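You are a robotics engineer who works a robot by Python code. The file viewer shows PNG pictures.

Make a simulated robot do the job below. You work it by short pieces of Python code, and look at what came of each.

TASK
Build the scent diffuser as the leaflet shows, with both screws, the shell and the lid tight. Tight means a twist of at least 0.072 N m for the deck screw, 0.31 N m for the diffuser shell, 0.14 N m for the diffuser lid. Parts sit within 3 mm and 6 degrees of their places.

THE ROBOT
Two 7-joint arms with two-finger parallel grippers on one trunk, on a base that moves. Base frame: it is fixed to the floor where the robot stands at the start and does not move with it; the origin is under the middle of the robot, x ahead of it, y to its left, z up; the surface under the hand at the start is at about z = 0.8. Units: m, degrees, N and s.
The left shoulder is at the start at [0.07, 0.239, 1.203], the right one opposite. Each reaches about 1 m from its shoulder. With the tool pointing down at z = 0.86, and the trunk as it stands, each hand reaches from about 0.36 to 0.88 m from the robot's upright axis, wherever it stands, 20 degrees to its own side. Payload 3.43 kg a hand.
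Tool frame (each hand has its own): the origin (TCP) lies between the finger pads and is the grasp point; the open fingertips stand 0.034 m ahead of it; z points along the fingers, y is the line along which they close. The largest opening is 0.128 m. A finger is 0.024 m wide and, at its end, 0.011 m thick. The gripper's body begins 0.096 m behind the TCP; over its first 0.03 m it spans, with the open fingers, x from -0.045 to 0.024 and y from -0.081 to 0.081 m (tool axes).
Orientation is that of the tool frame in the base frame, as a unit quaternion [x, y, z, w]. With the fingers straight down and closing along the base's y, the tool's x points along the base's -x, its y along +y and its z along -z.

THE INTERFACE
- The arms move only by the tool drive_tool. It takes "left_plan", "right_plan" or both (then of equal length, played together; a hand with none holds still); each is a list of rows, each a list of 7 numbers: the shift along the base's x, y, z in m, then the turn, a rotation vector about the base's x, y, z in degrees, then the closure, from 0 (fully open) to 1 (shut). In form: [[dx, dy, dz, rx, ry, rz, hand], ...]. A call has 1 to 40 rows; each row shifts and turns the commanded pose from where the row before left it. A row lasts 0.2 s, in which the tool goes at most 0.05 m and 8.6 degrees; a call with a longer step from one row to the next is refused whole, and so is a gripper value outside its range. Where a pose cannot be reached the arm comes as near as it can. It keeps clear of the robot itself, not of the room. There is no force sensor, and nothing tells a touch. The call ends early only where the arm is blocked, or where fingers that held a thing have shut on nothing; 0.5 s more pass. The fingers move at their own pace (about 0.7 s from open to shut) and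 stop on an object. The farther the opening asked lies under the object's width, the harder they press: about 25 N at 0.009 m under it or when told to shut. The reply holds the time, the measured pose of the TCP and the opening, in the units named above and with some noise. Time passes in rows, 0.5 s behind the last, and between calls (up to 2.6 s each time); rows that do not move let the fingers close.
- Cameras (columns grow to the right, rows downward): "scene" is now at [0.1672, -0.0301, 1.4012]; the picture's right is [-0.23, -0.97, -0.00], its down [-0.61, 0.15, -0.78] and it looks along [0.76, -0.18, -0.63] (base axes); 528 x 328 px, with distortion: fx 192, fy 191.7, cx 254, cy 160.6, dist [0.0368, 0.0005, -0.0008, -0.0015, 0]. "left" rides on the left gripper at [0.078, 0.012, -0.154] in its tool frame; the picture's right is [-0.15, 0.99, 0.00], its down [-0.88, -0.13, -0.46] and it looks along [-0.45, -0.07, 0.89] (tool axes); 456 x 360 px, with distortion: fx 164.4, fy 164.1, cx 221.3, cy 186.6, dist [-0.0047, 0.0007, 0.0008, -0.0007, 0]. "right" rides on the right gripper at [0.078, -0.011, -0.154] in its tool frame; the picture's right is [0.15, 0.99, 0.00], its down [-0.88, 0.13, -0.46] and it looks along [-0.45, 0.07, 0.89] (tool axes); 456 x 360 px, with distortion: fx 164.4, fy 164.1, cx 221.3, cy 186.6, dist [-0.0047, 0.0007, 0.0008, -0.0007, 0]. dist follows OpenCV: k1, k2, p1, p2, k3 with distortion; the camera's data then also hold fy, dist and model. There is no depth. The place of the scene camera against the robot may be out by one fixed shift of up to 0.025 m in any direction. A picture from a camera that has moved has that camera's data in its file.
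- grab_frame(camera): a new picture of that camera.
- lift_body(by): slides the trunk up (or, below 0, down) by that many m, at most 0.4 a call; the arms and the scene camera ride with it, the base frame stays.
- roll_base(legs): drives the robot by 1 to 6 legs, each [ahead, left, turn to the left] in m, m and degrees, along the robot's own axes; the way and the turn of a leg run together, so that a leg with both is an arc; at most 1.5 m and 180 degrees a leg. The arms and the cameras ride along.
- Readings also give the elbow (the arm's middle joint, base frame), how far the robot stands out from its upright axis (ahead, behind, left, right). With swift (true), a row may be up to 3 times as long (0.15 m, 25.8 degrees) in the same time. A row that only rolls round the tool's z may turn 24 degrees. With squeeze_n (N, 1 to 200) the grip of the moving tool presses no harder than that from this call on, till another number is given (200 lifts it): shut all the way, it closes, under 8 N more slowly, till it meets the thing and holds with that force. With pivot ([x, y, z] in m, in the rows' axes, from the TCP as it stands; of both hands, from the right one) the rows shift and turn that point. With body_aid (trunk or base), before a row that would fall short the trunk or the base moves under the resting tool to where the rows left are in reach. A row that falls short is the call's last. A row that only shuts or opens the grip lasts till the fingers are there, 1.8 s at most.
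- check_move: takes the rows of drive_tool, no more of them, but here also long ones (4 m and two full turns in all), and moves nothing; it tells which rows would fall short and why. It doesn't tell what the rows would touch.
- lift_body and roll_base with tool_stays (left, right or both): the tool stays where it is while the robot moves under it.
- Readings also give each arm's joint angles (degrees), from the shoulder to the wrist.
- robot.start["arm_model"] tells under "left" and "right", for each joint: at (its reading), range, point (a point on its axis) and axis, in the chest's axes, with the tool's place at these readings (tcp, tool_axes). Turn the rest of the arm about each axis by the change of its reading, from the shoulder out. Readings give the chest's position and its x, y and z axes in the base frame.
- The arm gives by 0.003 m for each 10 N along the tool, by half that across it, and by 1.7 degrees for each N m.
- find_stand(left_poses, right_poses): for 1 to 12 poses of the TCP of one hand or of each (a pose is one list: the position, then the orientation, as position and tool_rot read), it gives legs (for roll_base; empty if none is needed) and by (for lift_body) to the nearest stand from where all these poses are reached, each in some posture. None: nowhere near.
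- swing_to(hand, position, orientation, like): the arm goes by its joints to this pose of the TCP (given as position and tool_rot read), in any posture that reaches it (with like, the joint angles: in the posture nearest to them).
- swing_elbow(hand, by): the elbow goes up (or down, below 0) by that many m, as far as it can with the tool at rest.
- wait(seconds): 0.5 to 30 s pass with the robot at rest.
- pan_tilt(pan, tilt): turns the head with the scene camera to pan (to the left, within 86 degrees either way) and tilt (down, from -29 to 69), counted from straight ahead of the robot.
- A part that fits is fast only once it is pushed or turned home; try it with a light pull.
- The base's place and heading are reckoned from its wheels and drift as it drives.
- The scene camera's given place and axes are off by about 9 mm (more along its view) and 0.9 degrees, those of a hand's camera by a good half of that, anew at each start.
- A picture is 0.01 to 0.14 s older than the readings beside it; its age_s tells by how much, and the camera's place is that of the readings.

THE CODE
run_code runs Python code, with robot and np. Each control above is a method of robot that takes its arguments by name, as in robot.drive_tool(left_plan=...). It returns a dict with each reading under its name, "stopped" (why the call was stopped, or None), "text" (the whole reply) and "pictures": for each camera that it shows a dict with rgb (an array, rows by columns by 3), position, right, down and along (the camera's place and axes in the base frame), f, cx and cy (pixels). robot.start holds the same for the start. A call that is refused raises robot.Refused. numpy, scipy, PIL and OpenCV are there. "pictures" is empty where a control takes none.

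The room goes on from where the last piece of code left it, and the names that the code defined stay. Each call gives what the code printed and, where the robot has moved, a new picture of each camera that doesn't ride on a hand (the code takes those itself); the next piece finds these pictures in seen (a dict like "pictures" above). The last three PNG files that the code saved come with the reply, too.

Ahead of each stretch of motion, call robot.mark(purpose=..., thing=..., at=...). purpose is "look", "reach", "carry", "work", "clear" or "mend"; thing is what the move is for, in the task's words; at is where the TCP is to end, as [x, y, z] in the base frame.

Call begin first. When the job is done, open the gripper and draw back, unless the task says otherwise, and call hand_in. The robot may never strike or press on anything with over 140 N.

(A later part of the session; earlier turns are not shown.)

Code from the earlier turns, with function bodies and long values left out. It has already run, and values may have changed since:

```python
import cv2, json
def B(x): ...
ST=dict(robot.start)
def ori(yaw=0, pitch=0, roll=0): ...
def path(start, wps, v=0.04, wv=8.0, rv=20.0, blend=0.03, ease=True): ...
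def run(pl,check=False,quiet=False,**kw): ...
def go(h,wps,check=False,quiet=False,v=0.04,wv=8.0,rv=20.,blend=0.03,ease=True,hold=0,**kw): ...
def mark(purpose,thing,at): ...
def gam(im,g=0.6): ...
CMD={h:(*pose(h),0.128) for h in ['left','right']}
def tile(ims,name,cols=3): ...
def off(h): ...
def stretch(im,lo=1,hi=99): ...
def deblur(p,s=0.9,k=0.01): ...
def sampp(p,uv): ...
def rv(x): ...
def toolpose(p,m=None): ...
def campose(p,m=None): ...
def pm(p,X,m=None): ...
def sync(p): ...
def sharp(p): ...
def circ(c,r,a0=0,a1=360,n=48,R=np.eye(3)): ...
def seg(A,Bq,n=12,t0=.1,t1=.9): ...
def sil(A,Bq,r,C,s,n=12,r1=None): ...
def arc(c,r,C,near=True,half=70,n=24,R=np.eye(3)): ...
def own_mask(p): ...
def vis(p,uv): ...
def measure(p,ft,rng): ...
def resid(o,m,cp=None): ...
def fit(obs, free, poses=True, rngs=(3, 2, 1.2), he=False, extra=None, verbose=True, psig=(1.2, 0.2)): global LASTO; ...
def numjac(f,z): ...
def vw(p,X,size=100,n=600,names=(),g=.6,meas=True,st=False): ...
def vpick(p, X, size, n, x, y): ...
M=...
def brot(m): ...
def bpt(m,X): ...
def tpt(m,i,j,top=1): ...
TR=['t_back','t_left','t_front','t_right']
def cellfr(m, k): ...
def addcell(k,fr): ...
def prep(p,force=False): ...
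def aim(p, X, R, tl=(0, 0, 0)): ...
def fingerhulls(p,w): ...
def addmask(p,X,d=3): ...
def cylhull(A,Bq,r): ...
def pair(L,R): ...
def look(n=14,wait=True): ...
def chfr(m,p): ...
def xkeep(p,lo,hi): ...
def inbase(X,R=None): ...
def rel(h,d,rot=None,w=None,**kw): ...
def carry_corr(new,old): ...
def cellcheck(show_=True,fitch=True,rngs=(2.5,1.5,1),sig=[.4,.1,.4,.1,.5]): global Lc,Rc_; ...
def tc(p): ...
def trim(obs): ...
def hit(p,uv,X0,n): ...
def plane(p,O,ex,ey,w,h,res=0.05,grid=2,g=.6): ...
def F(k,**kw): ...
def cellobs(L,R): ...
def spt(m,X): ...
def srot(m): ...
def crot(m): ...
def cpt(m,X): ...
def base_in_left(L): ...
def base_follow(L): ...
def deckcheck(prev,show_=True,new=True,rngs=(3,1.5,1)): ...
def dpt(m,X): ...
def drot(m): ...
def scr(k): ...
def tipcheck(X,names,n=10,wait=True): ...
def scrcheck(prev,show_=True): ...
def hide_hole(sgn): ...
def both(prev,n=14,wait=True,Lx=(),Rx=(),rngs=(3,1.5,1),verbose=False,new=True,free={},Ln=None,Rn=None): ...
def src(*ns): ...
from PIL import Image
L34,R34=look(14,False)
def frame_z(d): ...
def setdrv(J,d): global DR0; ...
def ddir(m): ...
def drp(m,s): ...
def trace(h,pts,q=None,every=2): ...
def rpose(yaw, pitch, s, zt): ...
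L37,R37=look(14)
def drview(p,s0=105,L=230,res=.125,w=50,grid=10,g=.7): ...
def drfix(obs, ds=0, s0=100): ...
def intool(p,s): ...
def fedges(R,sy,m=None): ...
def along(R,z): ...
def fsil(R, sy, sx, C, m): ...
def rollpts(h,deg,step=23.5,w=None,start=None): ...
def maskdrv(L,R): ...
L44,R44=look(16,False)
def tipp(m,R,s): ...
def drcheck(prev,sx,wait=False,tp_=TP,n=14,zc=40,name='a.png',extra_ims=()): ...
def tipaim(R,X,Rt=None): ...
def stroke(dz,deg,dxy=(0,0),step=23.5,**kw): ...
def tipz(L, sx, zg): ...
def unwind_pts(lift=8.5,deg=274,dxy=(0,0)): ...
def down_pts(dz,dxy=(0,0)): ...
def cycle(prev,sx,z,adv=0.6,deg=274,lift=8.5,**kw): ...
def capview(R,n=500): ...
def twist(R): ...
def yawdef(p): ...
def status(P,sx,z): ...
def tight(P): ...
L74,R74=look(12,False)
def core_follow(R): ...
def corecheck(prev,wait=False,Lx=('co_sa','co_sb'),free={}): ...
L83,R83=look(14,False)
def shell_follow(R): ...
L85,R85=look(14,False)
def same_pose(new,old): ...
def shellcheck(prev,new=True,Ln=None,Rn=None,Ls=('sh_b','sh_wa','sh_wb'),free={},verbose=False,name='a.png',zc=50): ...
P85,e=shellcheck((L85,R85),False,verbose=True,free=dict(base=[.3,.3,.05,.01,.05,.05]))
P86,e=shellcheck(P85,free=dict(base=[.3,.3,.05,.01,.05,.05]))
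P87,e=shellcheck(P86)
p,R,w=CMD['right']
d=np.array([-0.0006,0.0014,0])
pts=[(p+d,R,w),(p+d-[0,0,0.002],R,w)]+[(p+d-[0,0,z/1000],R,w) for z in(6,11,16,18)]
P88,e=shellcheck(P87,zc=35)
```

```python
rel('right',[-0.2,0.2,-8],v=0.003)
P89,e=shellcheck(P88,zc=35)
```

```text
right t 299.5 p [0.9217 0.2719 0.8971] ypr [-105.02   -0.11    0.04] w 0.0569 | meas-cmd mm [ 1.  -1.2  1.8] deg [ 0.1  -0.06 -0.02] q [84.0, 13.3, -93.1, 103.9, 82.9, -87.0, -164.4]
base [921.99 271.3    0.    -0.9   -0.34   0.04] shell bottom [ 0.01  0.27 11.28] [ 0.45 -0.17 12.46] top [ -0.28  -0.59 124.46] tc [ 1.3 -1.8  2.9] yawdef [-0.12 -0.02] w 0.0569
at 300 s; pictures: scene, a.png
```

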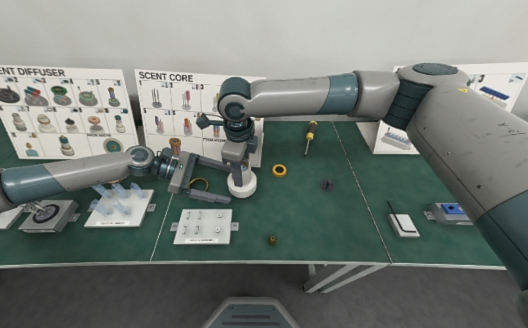

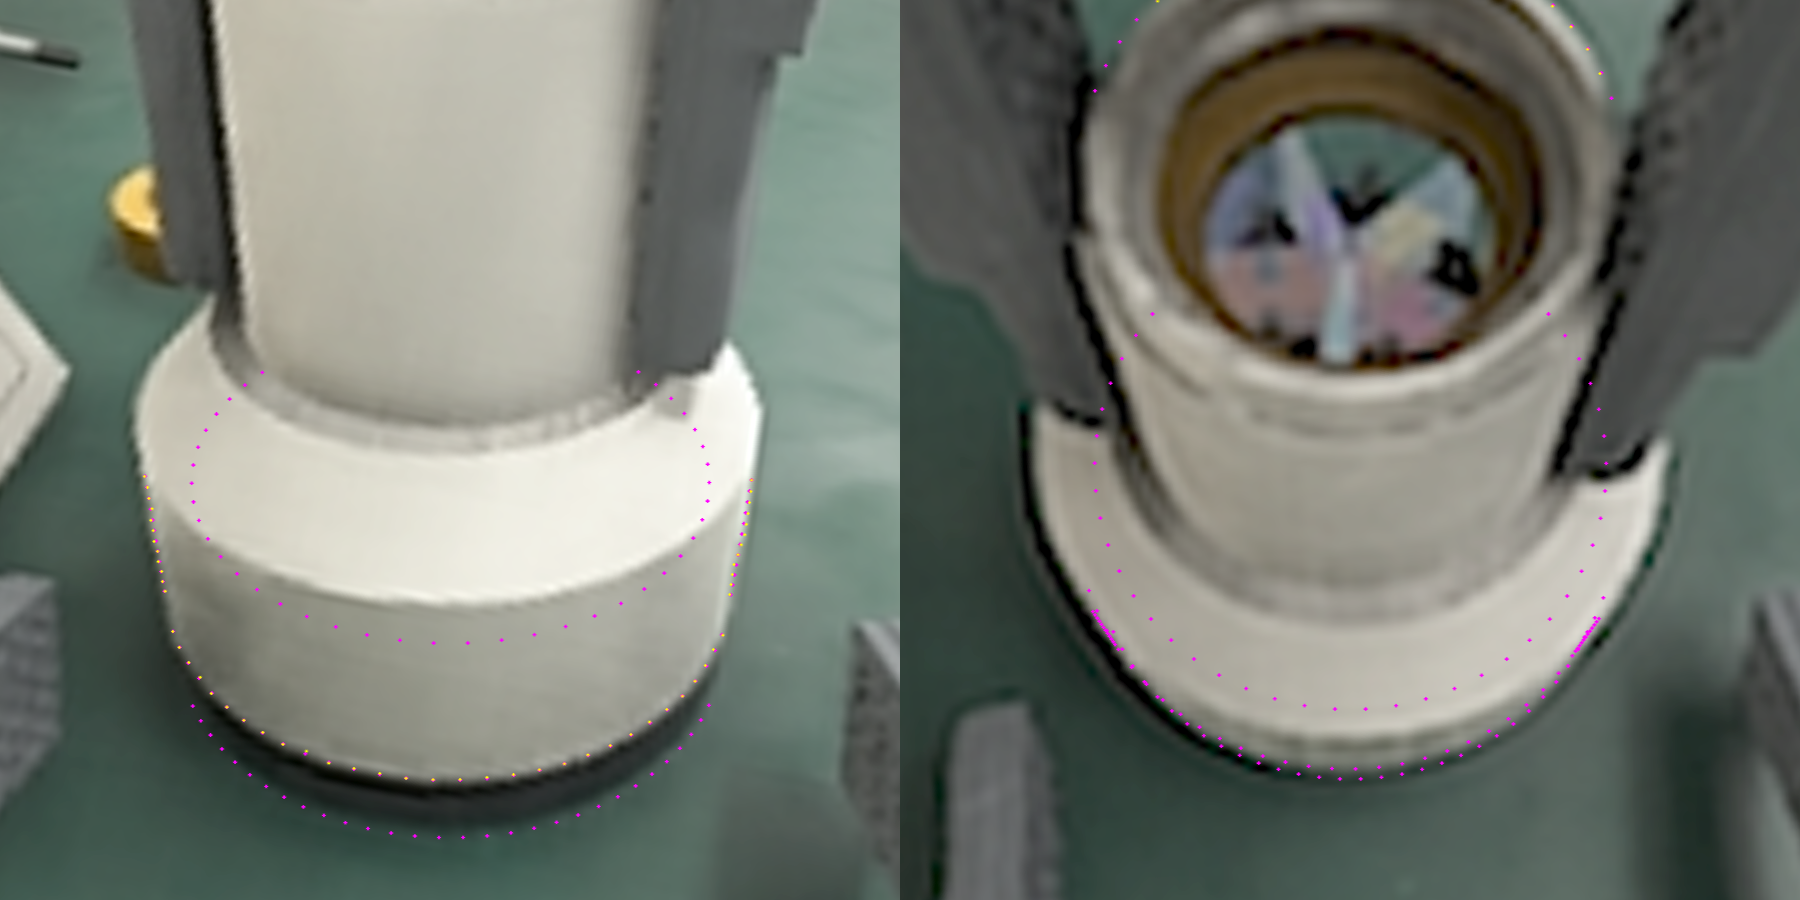

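```python
mark('work','diffuser shell',CMD['right'][0]-[0,0,0.002])
stroke(-4.0,160,step=20)
RN=['or_o','or_i','rg_o','rg_i']+TR
P90,e=shellcheck(P89,zc=35)
def coreview(R,n=600):
    tp,tR=toolpose(R);X=tp+tR[:,2]*((tp[2]-M['zt']-104)/-tR[2,2]);return cv2.resize(plane(R,X,[0,-1,0],[-1,0,0],60,60,res=.1,grid=10,g=.8),(n,n))
tile([coreview(P[1]) for P in(P89,P90)],'b.png',2)
```

```text
right t 301.9 p [0.9213 0.2722 0.8946] ypr [95.13 -0.1   0.05] w 0.0569 | meas-cmd mm [ 0.6 -0.8  3.3] deg [-0.11  0.05  0.13] q [77.1, 13.0, -84.8, 103.5, 78.0, -95.1, -6.0]
base [921.99 271.3    0.    -0.9   -0.34   0.04] shell bottom [ 0.1   0.47 10.06] [ 0.47 -0.35 10.53] top [ -0.03  -0.69 122.53] tc [ 1.3 -1.4  4.9] yawdef [0.39 0.13] w 0.0569
at 302 s; pictures: scene, a.png, b.png
```

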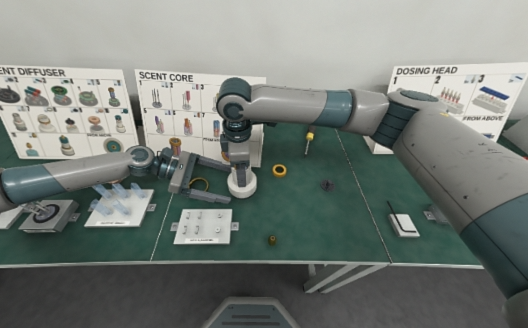

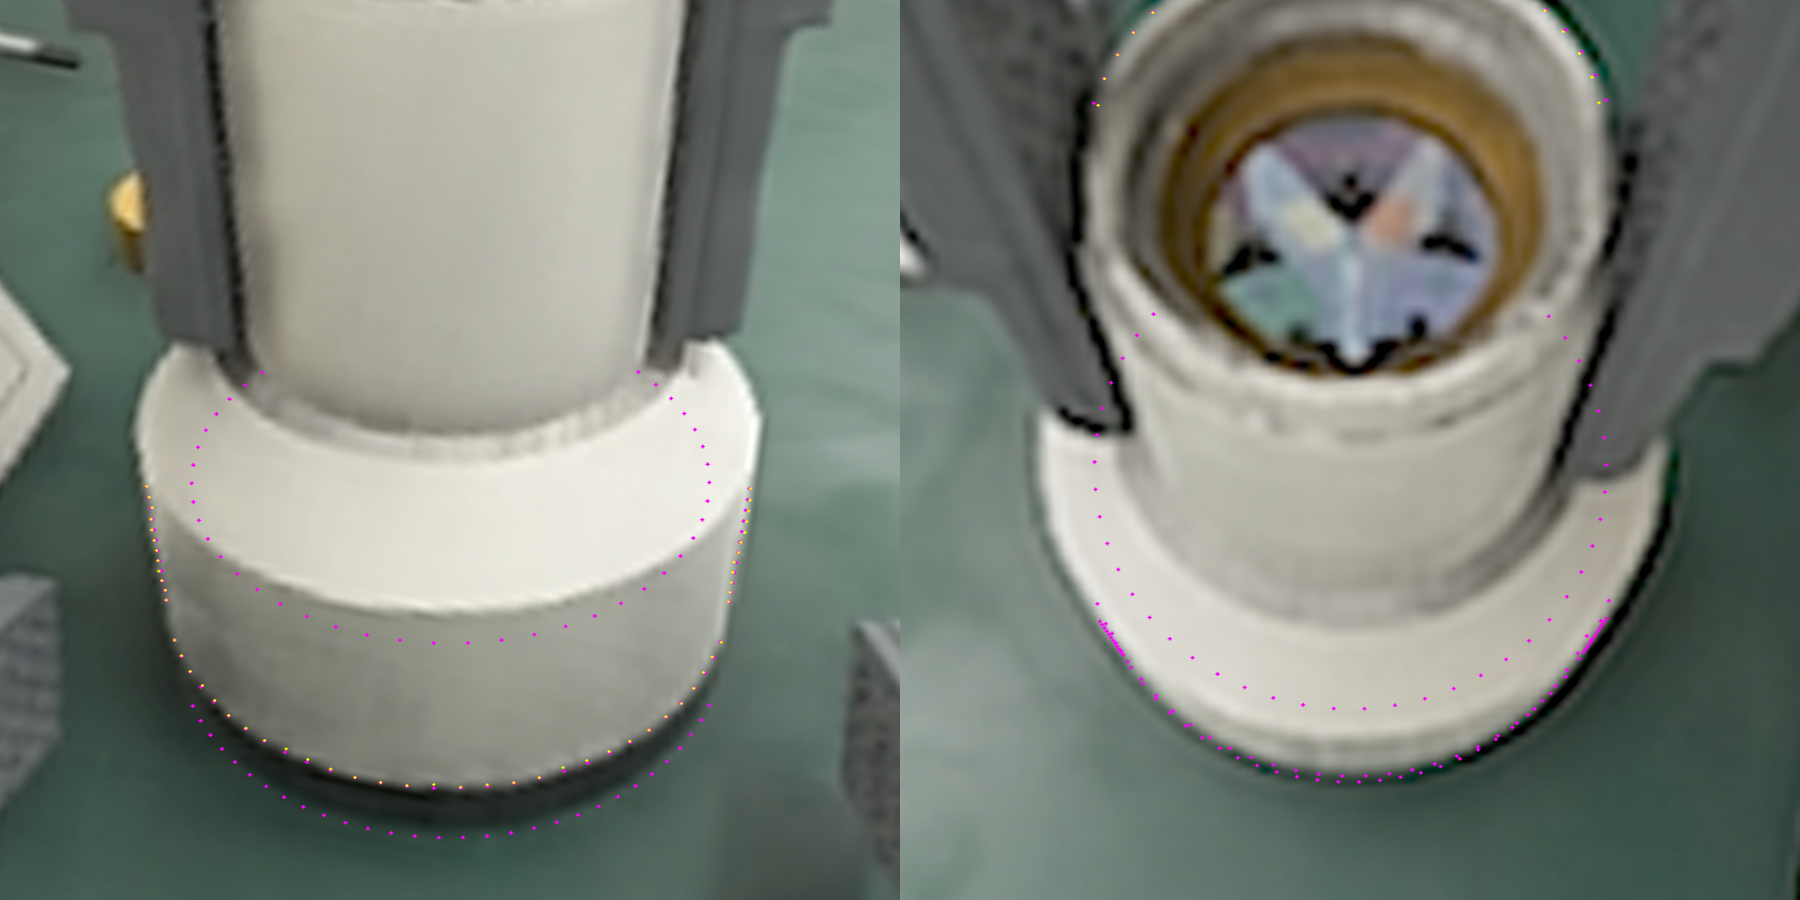

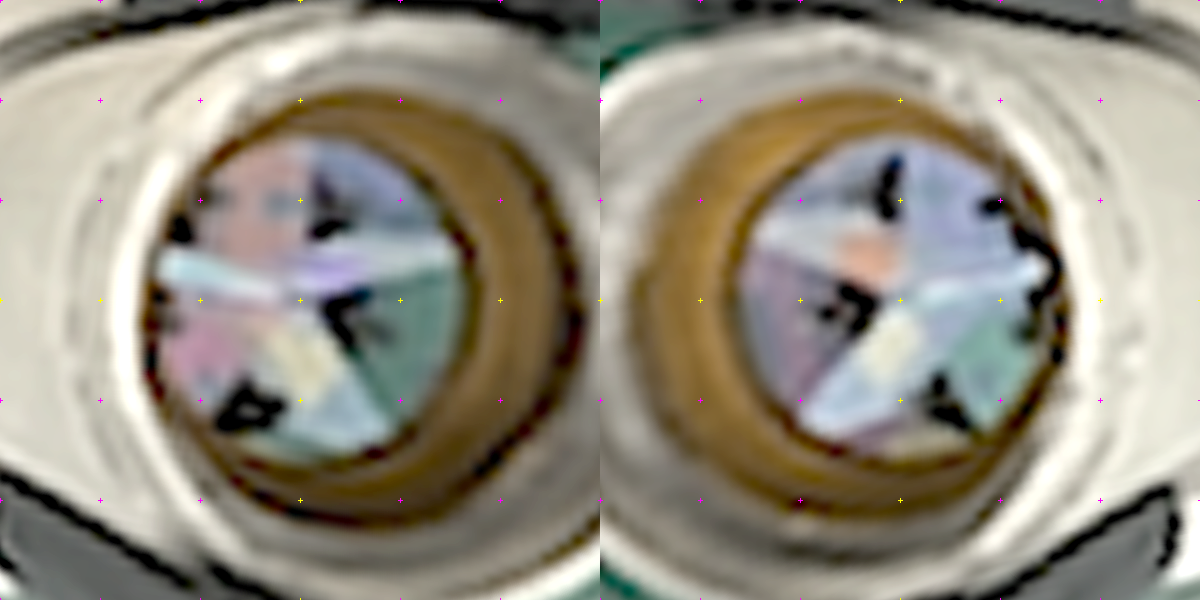

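```python
stroke(-2.0,168,step=21)
P91,e=shellcheck(P90,zc=35)
tile([coreview(P[1]) for P in(P89,P91)],'b.png',2);print(B(ST['right_elbow']))
```

```text
right t 304.2 p [0.9224 0.2715 0.8944] ypr [-72.87  -0.03   0.16] w 0.0569 | meas-cmd mm [ 1.7 -1.5  5.1] deg [ 0.07 -0.14  0.13] q [71.1, 12.3, -77.8, 103.6, 73.4, -101.6, 160.1]
base [921.99 271.3    0.    -0.9   -0.34   0.04] shell bottom [0.02 0.59 9.25] [0.28 0.02 9.53] top [ -0.37  -0.63 121.52] tc [ 1.3 -1.7  6.1] yawdef [0.42 0.13] w 0.0569
[ 0.8691 -0.0606  1.0728]
at 304 s; pictures: scene, a.png, b.png
```

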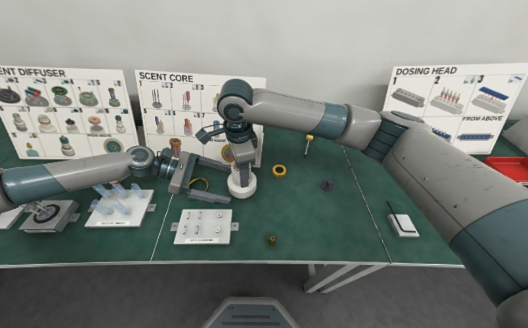

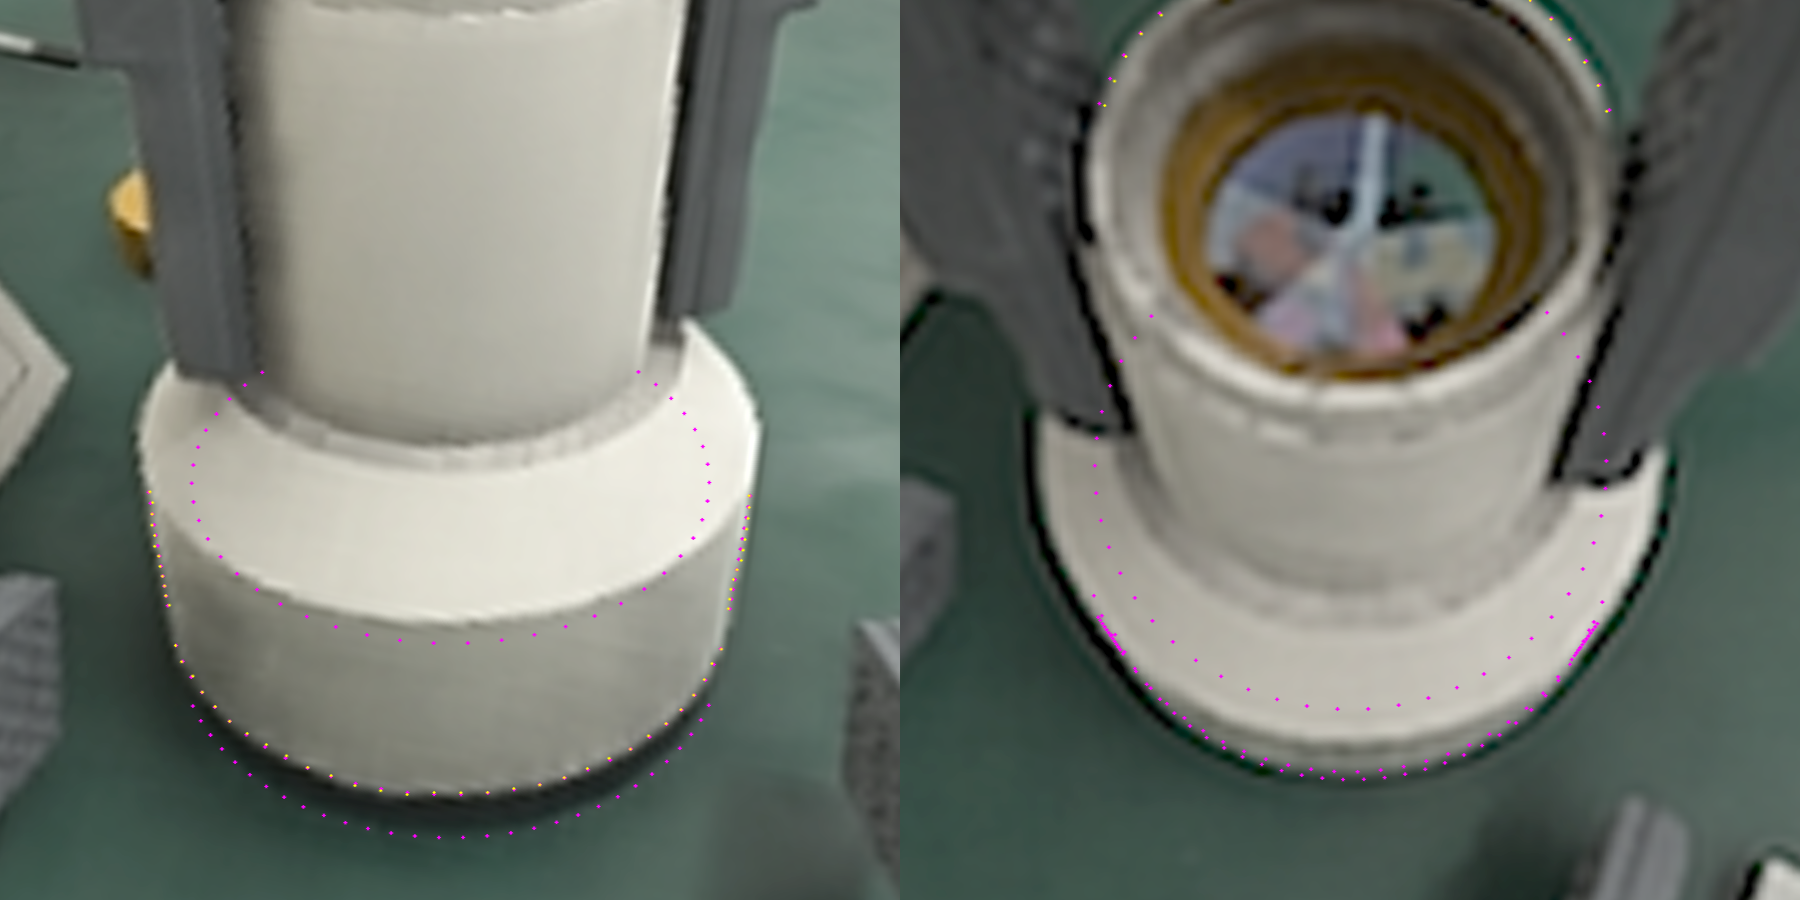

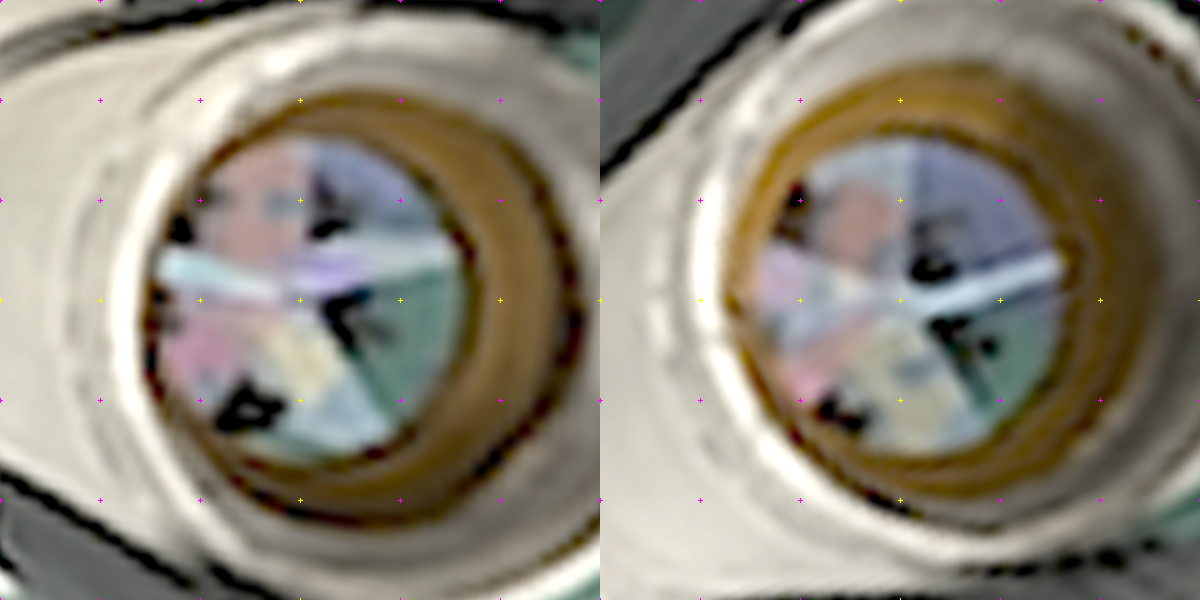

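```python
p,R,w=CMD['right'];p=p+[0,0,0.0056]
pts=[(p,R,0.0),(p,R,0.0),(p,R,0.072)]
pts+=rollpts('right',-310,23.9,start=pts[-1])
run({'right':pts})
L92,R92=look(14,False);M[R92['key']]=M[P91[1]['key']].copy();same_pose(L92,L83);pair(L92,R92)
addmask(R92,np.r_[cylhull(spt(M,[0,0,0]),spt(M,[0,0,34]),47.5),cylhull(spt(M,[0,0,50]),spt(M,[0,0,112]),30)])
fit([(L92,['sh_b','sh_wa','sh_wb']),(R92,RN+[F(k,nomask=True) for k in('sh_t','sh_wa','sh_wb')])],dict(sh=[1,1,.2,.1,.1]),poses=[R92],rngs=(3,2,1.2))
tp,tR=toolpose(R92);print([tR.T@(spt(M,[0,0,z])-tp) for z in(0,80,112)],tc(R92),yawdef(R92))
```

```text
right t 308.1 p [0.9211 0.2727 0.894 ] ypr [-122.89   -0.13   -0.09] w 0.0721 | meas-cmd mm [ 0.4 -0.4 -0.9] deg [0.16 0.01 0.11] q [85.8, 13.2, -95.8, 104.1, 84.0, -84.3, -146.1]
sh [921.95 270.94   9.76  -0.03  -0.27] +- [0.1  0.17 0.17 0.09 0.09]
P247 [-0.43 -0.95  1.51  0.22 -0.4  -0.16] +- [0.15 0.2  0.2  0.1  0.07 0.05]
P246 left sh_b:30/0.19 sh_wa:12/0.16 sh_wb:12/0.09
P247 right or_o:8/0.10 or_i:7/0.06 rg_o:28/0.15 rg_i:48/0.36 t_back:2/0.22 t_left:6/0.07 t_front:20/0.11 t_right:13/0.17 sh_t:24/0.07 sh_wa:12/0.28 sh_wb:12/0.09
[array([-0.7625,  1.3356, 86.359 ]), array([-0.187 ,  1.1632,  6.3612]), array([  0.0432,   1.0943, -25.6379])] [-0.  -1.3  0.6] (np.float64(-0.04780876144575242), np.float64(0.11305515250859452))
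at 308 s; pictures: scene
```

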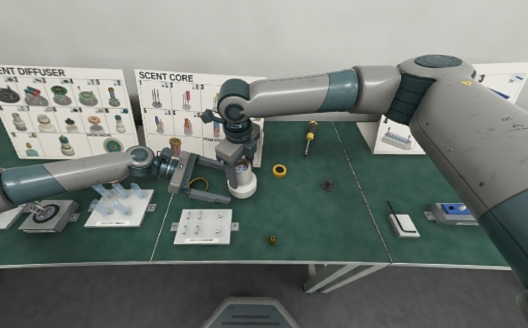

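```python
p,R,w=CMD['right']
pts=[(p,R,0.0),(p-[0,0,0.004],R,0.0),(p-[0,0,0.0085],R@rv([0,0,4]),0.0)]
pts+=rollpts('right',156,20,start=pts[-1])
run({'right':pts})
P93,e=shellcheck((L92,R92),zc=35)
tile([coreview(P[1]) for P in(P90,P93)],'b.png',2);print(B(ST['right_elbow']))
```

```text
right t 311.1 p [0.9215 0.2733 0.8925] ypr [78.6  -0.25 -0.03] w 0.0569 | meas-cmd mm [0.8 0.2 6.1] deg [-0.25  0.03  1.6 ] q [79.3, 13.1, -88.1, 103.5, 79.5, -92.0, 11.1]
base [921.99 271.3    0.    -0.9   -0.34   0.04] shell bottom [-0.87  0.67  7.39] [-0.57 -0.22  7.96] top [ -0.97   0.01 119.96] tc [ 0.4 -0.8  7. ] yawdef [1.71 1.6 ] w 0.0569
[ 0.8823 -0.0637  1.1244]
at 311 s; pictures: scene, a.png, b.png
```

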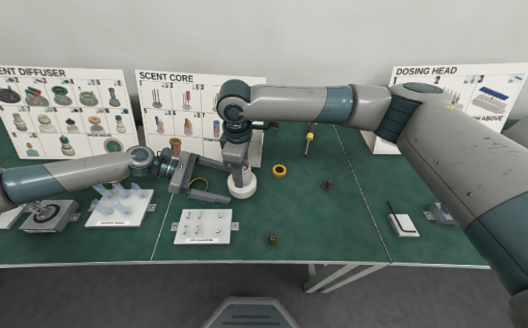

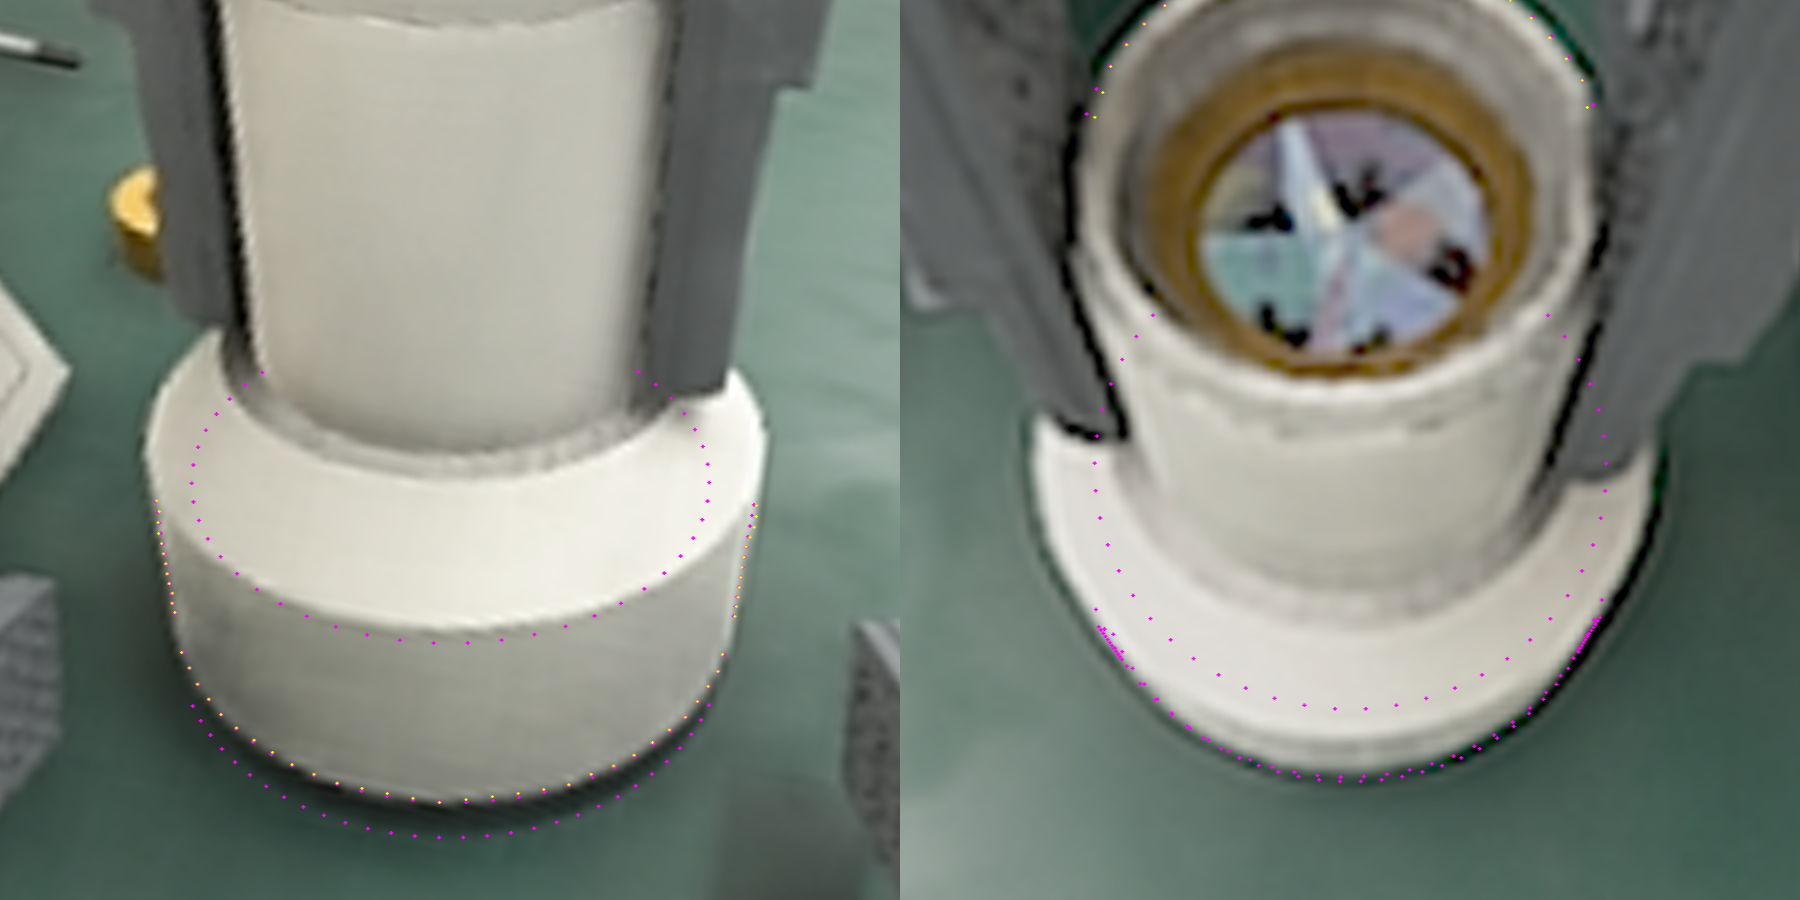

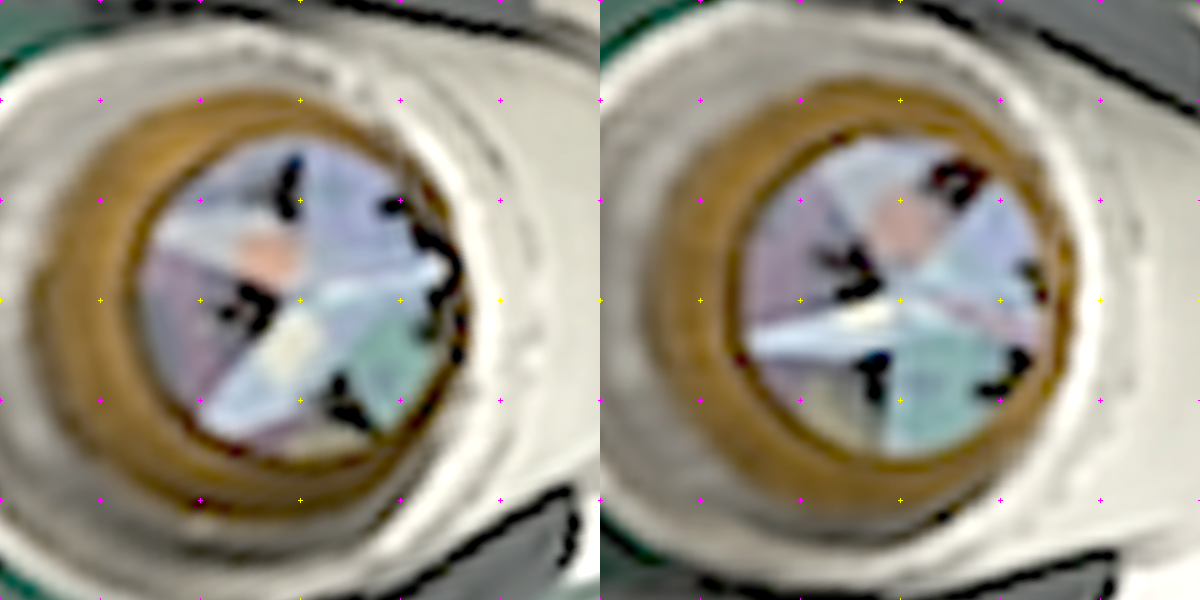

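```python
P93sh=M['sh'].copy()
p,R,w=CMD['right'];p=p+[0,0,0.0064];R=R@rv([0,0,-1.5])
DI=np.array([931.,-17,799.4])
pR=[(p,R,0.0),(p,R,0.0),(p,R,0.076)]
pR+=path(pR[-1],[(p+[0,0,0.10],None,0.076),((0.928,0.13,0.985),None,0.076),(DI/1000+[0,0,0.13],None,0.04),(DI/1000+[0,0,0.085],None,0.035)],blend=0.02)
RG=np.r_[M['ring'][:2],M['zt']];Rr=ori(0)
pL=[CMD['left']]*4+path(CMD['left'],[(CMD['left'][0]+[0,0.05,0.06],ori(75,-50),0.10),(RG/1000+[0,0,0.105],ori(15,-8),0.085),(RG/1000+[0,0,0.07],Rr,0.085)])
trace('left',pL);print(len(pL),len(pR))
run({'left':pL,'right':pR},check=True)
```

```text
0 [0.92  0.339 0.838] [ 90. -65.  -0.] [ 56.  52. -85. 104. 131. -34. 101.] 0.0000 elbow [0.71 0.8  1.04] wrist [0.92 0.55 0.94]
2 [0.92  0.339 0.838] [ 90. -65.  -0.] [ 56.  52. -85. 104. 131. -34. 101.] 0.0000 elbow [0.71 0.8  1.04] wrist [0.92 0.55 0.94]
4 [0.92  0.349 0.85 ] [ 86. -62.  -1.] [ 60.  52. -86. 104. 129. -38. 103.] 0.0000 elbow [0.72 0.8  1.06] wrist [0.93 0.56 0.96]
6 [0.92  0.388 0.894] [ 75. -50.  -0.] [ 72.  53. -89. 104. 124. -54. 108.] 0.0000 elbow [0.74 0.81 1.11] wrist [0.97 0.56 1.04]
8 [0.92  0.395 0.899] [ 59. -41.  -5.] [ 77.  50. -91. 103. 119. -63. 103.] 0.0000 elbow [0.76 0.79 1.13] wrist [0.98 0.54 1.07]
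10 [0.92  0.401 0.901] [ 46. -32.  -7.] [ 81.  47. -93. 104. 113. -70.  98.] 0.0000 elbow [0.78 0.77 1.15] wrist [0.99 0.51 1.1 ]
12 [0.92  0.408 0.902] [ 34. -22.  -6.] [ 85.  44. -96. 106. 106. -75.  93.] 0.0000 elbow [0.8  0.76 1.17] wrist [0.98 0.48 1.12]
14 [0.92  0.413 0.901] [ 22. -13.  -3.] [ 88.  41. -98. 109.  99. -79.  89.] 0.0000 elbow [0.81 0.74 1.18] wrist [0.97 0.44 1.13]
16 [0.919 0.419 0.891] [ 9. -5. -0.] [  89.   40. -101.  113.   90.  -80.   83.] 0.0000 elbow [0.82 0.73 1.19] wrist [0.94 0.42 1.13]
18 [0.919 0.419 0.869] [ 0. -0.  0.] [  88.   40. -103.  116.   82.  -78.   78.] 0.0000 elbow [0.82 0.73 1.18] wrist [0.92 0.42 1.11]
19 15
19 rows; every row is in reach
at 311 s; pictures: scene
```

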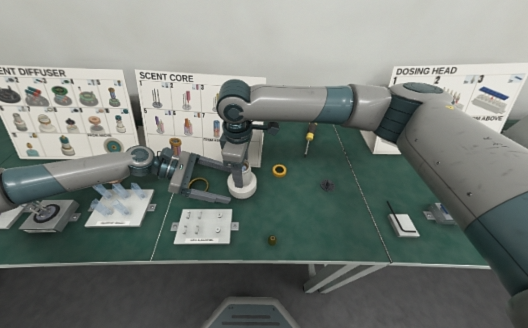

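```python
mark('reach','brass ring',RG/1000+[0,0,0.036])
run({'left':pL,'right':pR})
L94,R94=look(14)
Image.fromarray(cv2.resize(np.hstack([gam(L94['rgb'],.8),gam(sharp(R94)['rgb'],.8)]),None,fx=2,fy=2,interpolation=cv2.INTER_CUBIC)).save('b.png')
addmask(L94,cylhull(spt(M,[0,0,50]),spt(M,[0,0,100]),1))
RGF=['rg_o','rg_i','rg_b']
fit([(L94,TR+RGF+['sh_t','sh_na','sh_nb','sh_wa','sh_wb','sh_b'])],dict(ring=[1,1,.5,.3,.3],sh=[1,1,.2,.1,.1]),rngs=(3,2,1.2));print(tc(L94))
tile([vw(L94,RG,110,900,RGF,g=.7),vw(R94,DI,90,900,[circ(DI+[0,0,3],22.5)[0]],g=.6)],'a.png',2)
```

```text
left t 316.3 p [0.9195 0.418  0.8673] ypr [ 0.44 -0.11 -0.04] w 0.0868 | meas-cmd mm [ 0.1 -0.5 -2.1] deg [-0.04  0.11  0.44] q [87.3, 40.2, -102.6, 117.2, 81.4, -78.3, 78.8]
right t 316.3 p [ 0.9293 -0.0187  0.8829] ypr [78.35  0.15  0.07] w 0.034 | meas-cmd mm [-1.7 -1.7 -1.5] deg [ 0.16  0.04 -0.15] q [75.7, 50.8, -84.3, 116.3, 79.4, -89.0, -13.7]
ring [920.57 418.47   9.29  32.79  29.82] +- [0.27 0.26 0.46 0.16 0.21]
sh [921.14 271.28   7.9   -0.47  -0.11] +- [0.21 0.29 0.18 0.1  0.09]
P250 [-0.97 -1.79  1.42 -0.14 -0.22  0.06] +- [0.17 0.27 0.36 0.15 0.1  0.09]
P250 left t_back:20/0.08 t_left:7/0.10 t_front:0/0.00 t_right:11/0.06 rg_o:48/0.31 rg_i:48/0.75 rg_b:24/0.23 sh_t:8/0.03 sh_na:12/0.10 sh_nb:12/0.04 sh_wa:12/0.07 sh_wb:0/0.00 sh_b:23/0.05
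[-1.  -2.3 -0.7]
at 317 s; pictures: scene, b.png, a.png
```

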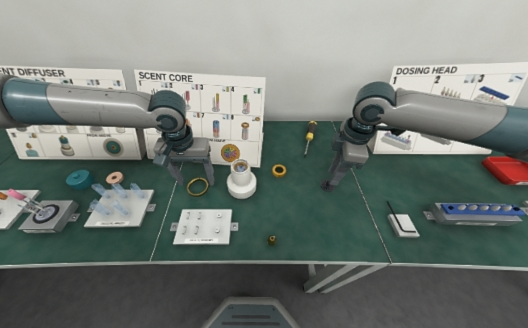

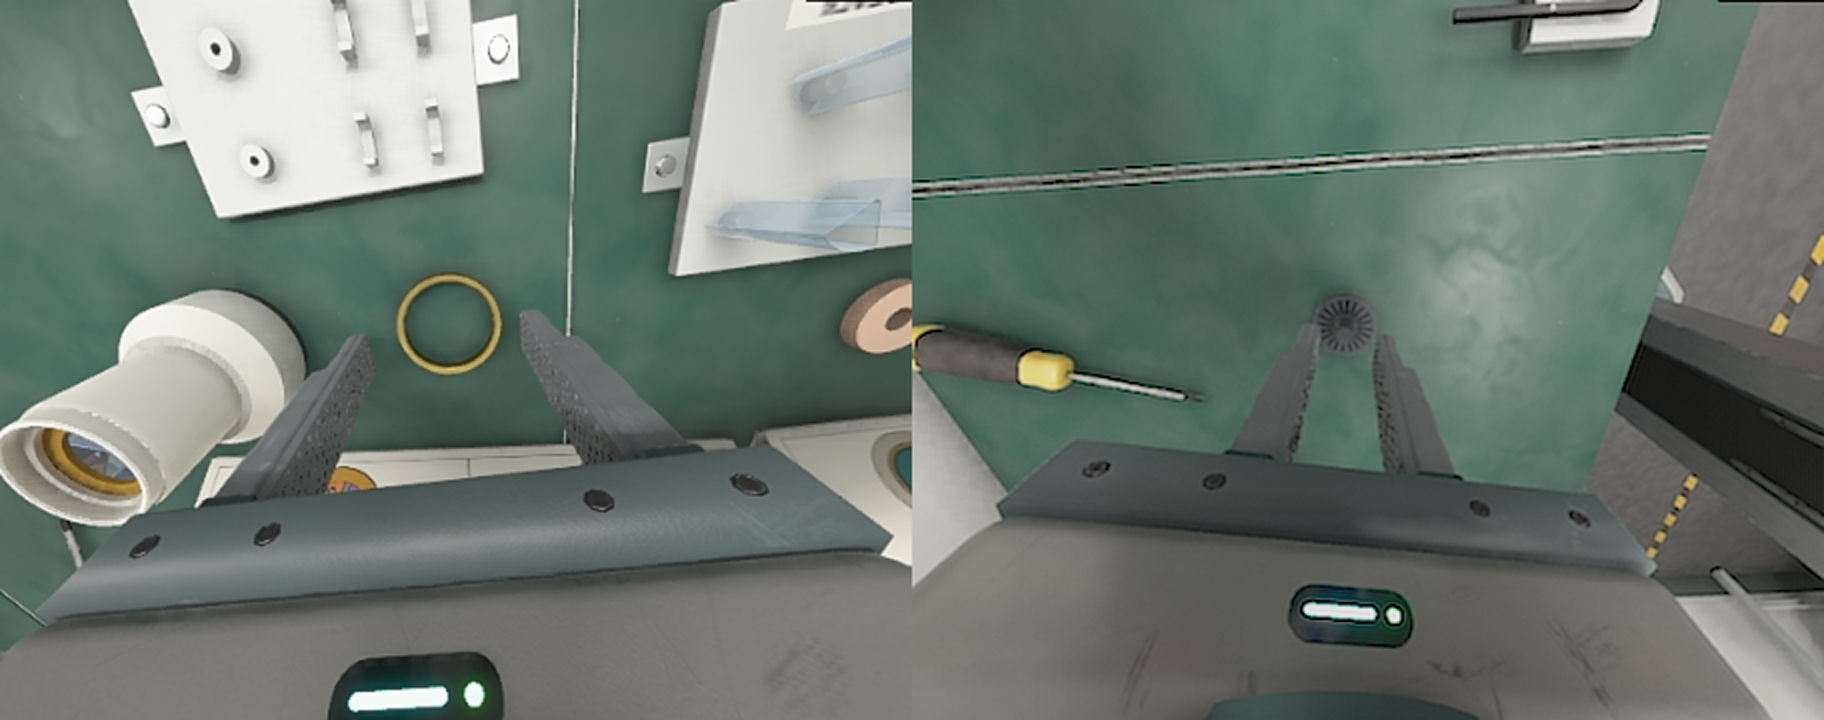

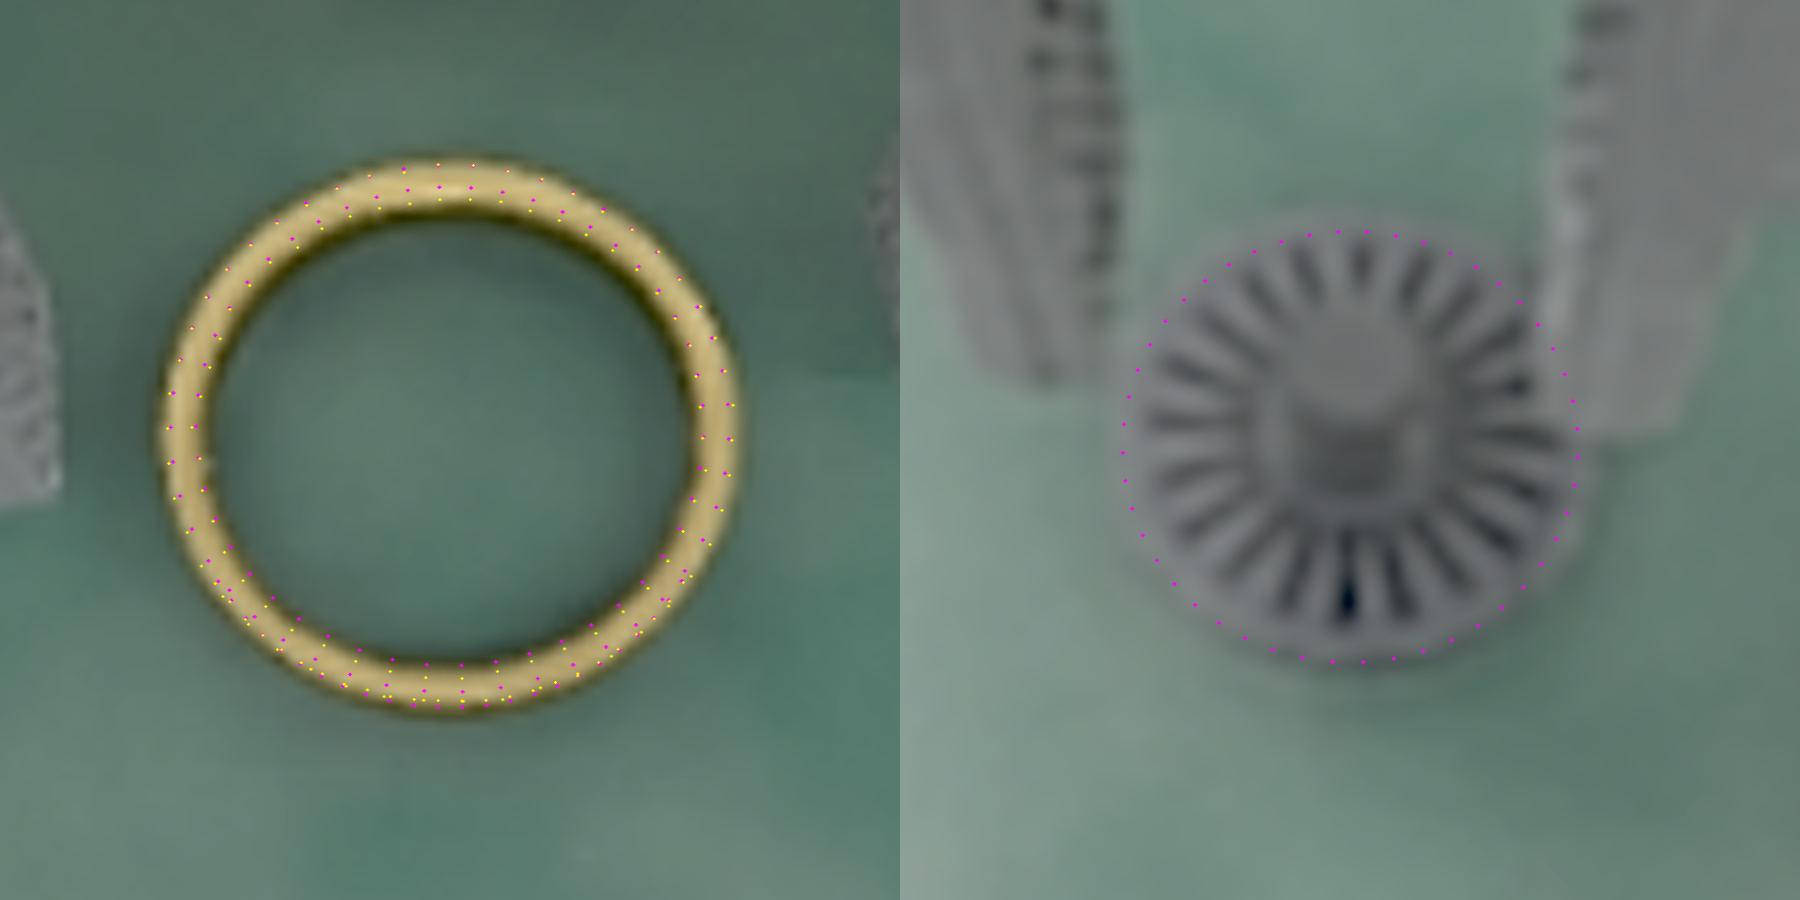

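```python
RG=np.r_[M['ring'][:2],M['zt']]
ims=[vw(L94,spt(M,[0,0,108]),70,800,[spt(M,circ([0,0,z],r,n=60)[0]) for z,r in((112,26.7),(112,24.3),(106,24.3),(106,20))],g=1.0),
vw(P91[1],spt(M,[0,0,110]),70,800,[spt(M,circ([0,0,z+1.55],r,n=60)[0])+[.8,-.3,0] for z,r in((112,26.7),(112,24.3),(106,24.3),(106,20))],g=1.0)]
tile(ims,'a.png',2)
ims=[vw(p,DI+[0,0,8],60,600,[circ(DI+[0,0,z],r,n=24)[0] for z,r in((0,23.5),(3,23.5),(19,6))],g=.6) for p in(L44,L74,L37)]
ims+=[vw(p,RG+[0,0,4],90,600,[circ(RG+[0,0,z],r,n=36)[0] for z,r in((0,33.3),(8,33.3))],g=.6) for p in(R37,R34,R85)]
tile(ims,'b.png',3)
```

```text
at 317 s; pictures: a.png, b.png
```

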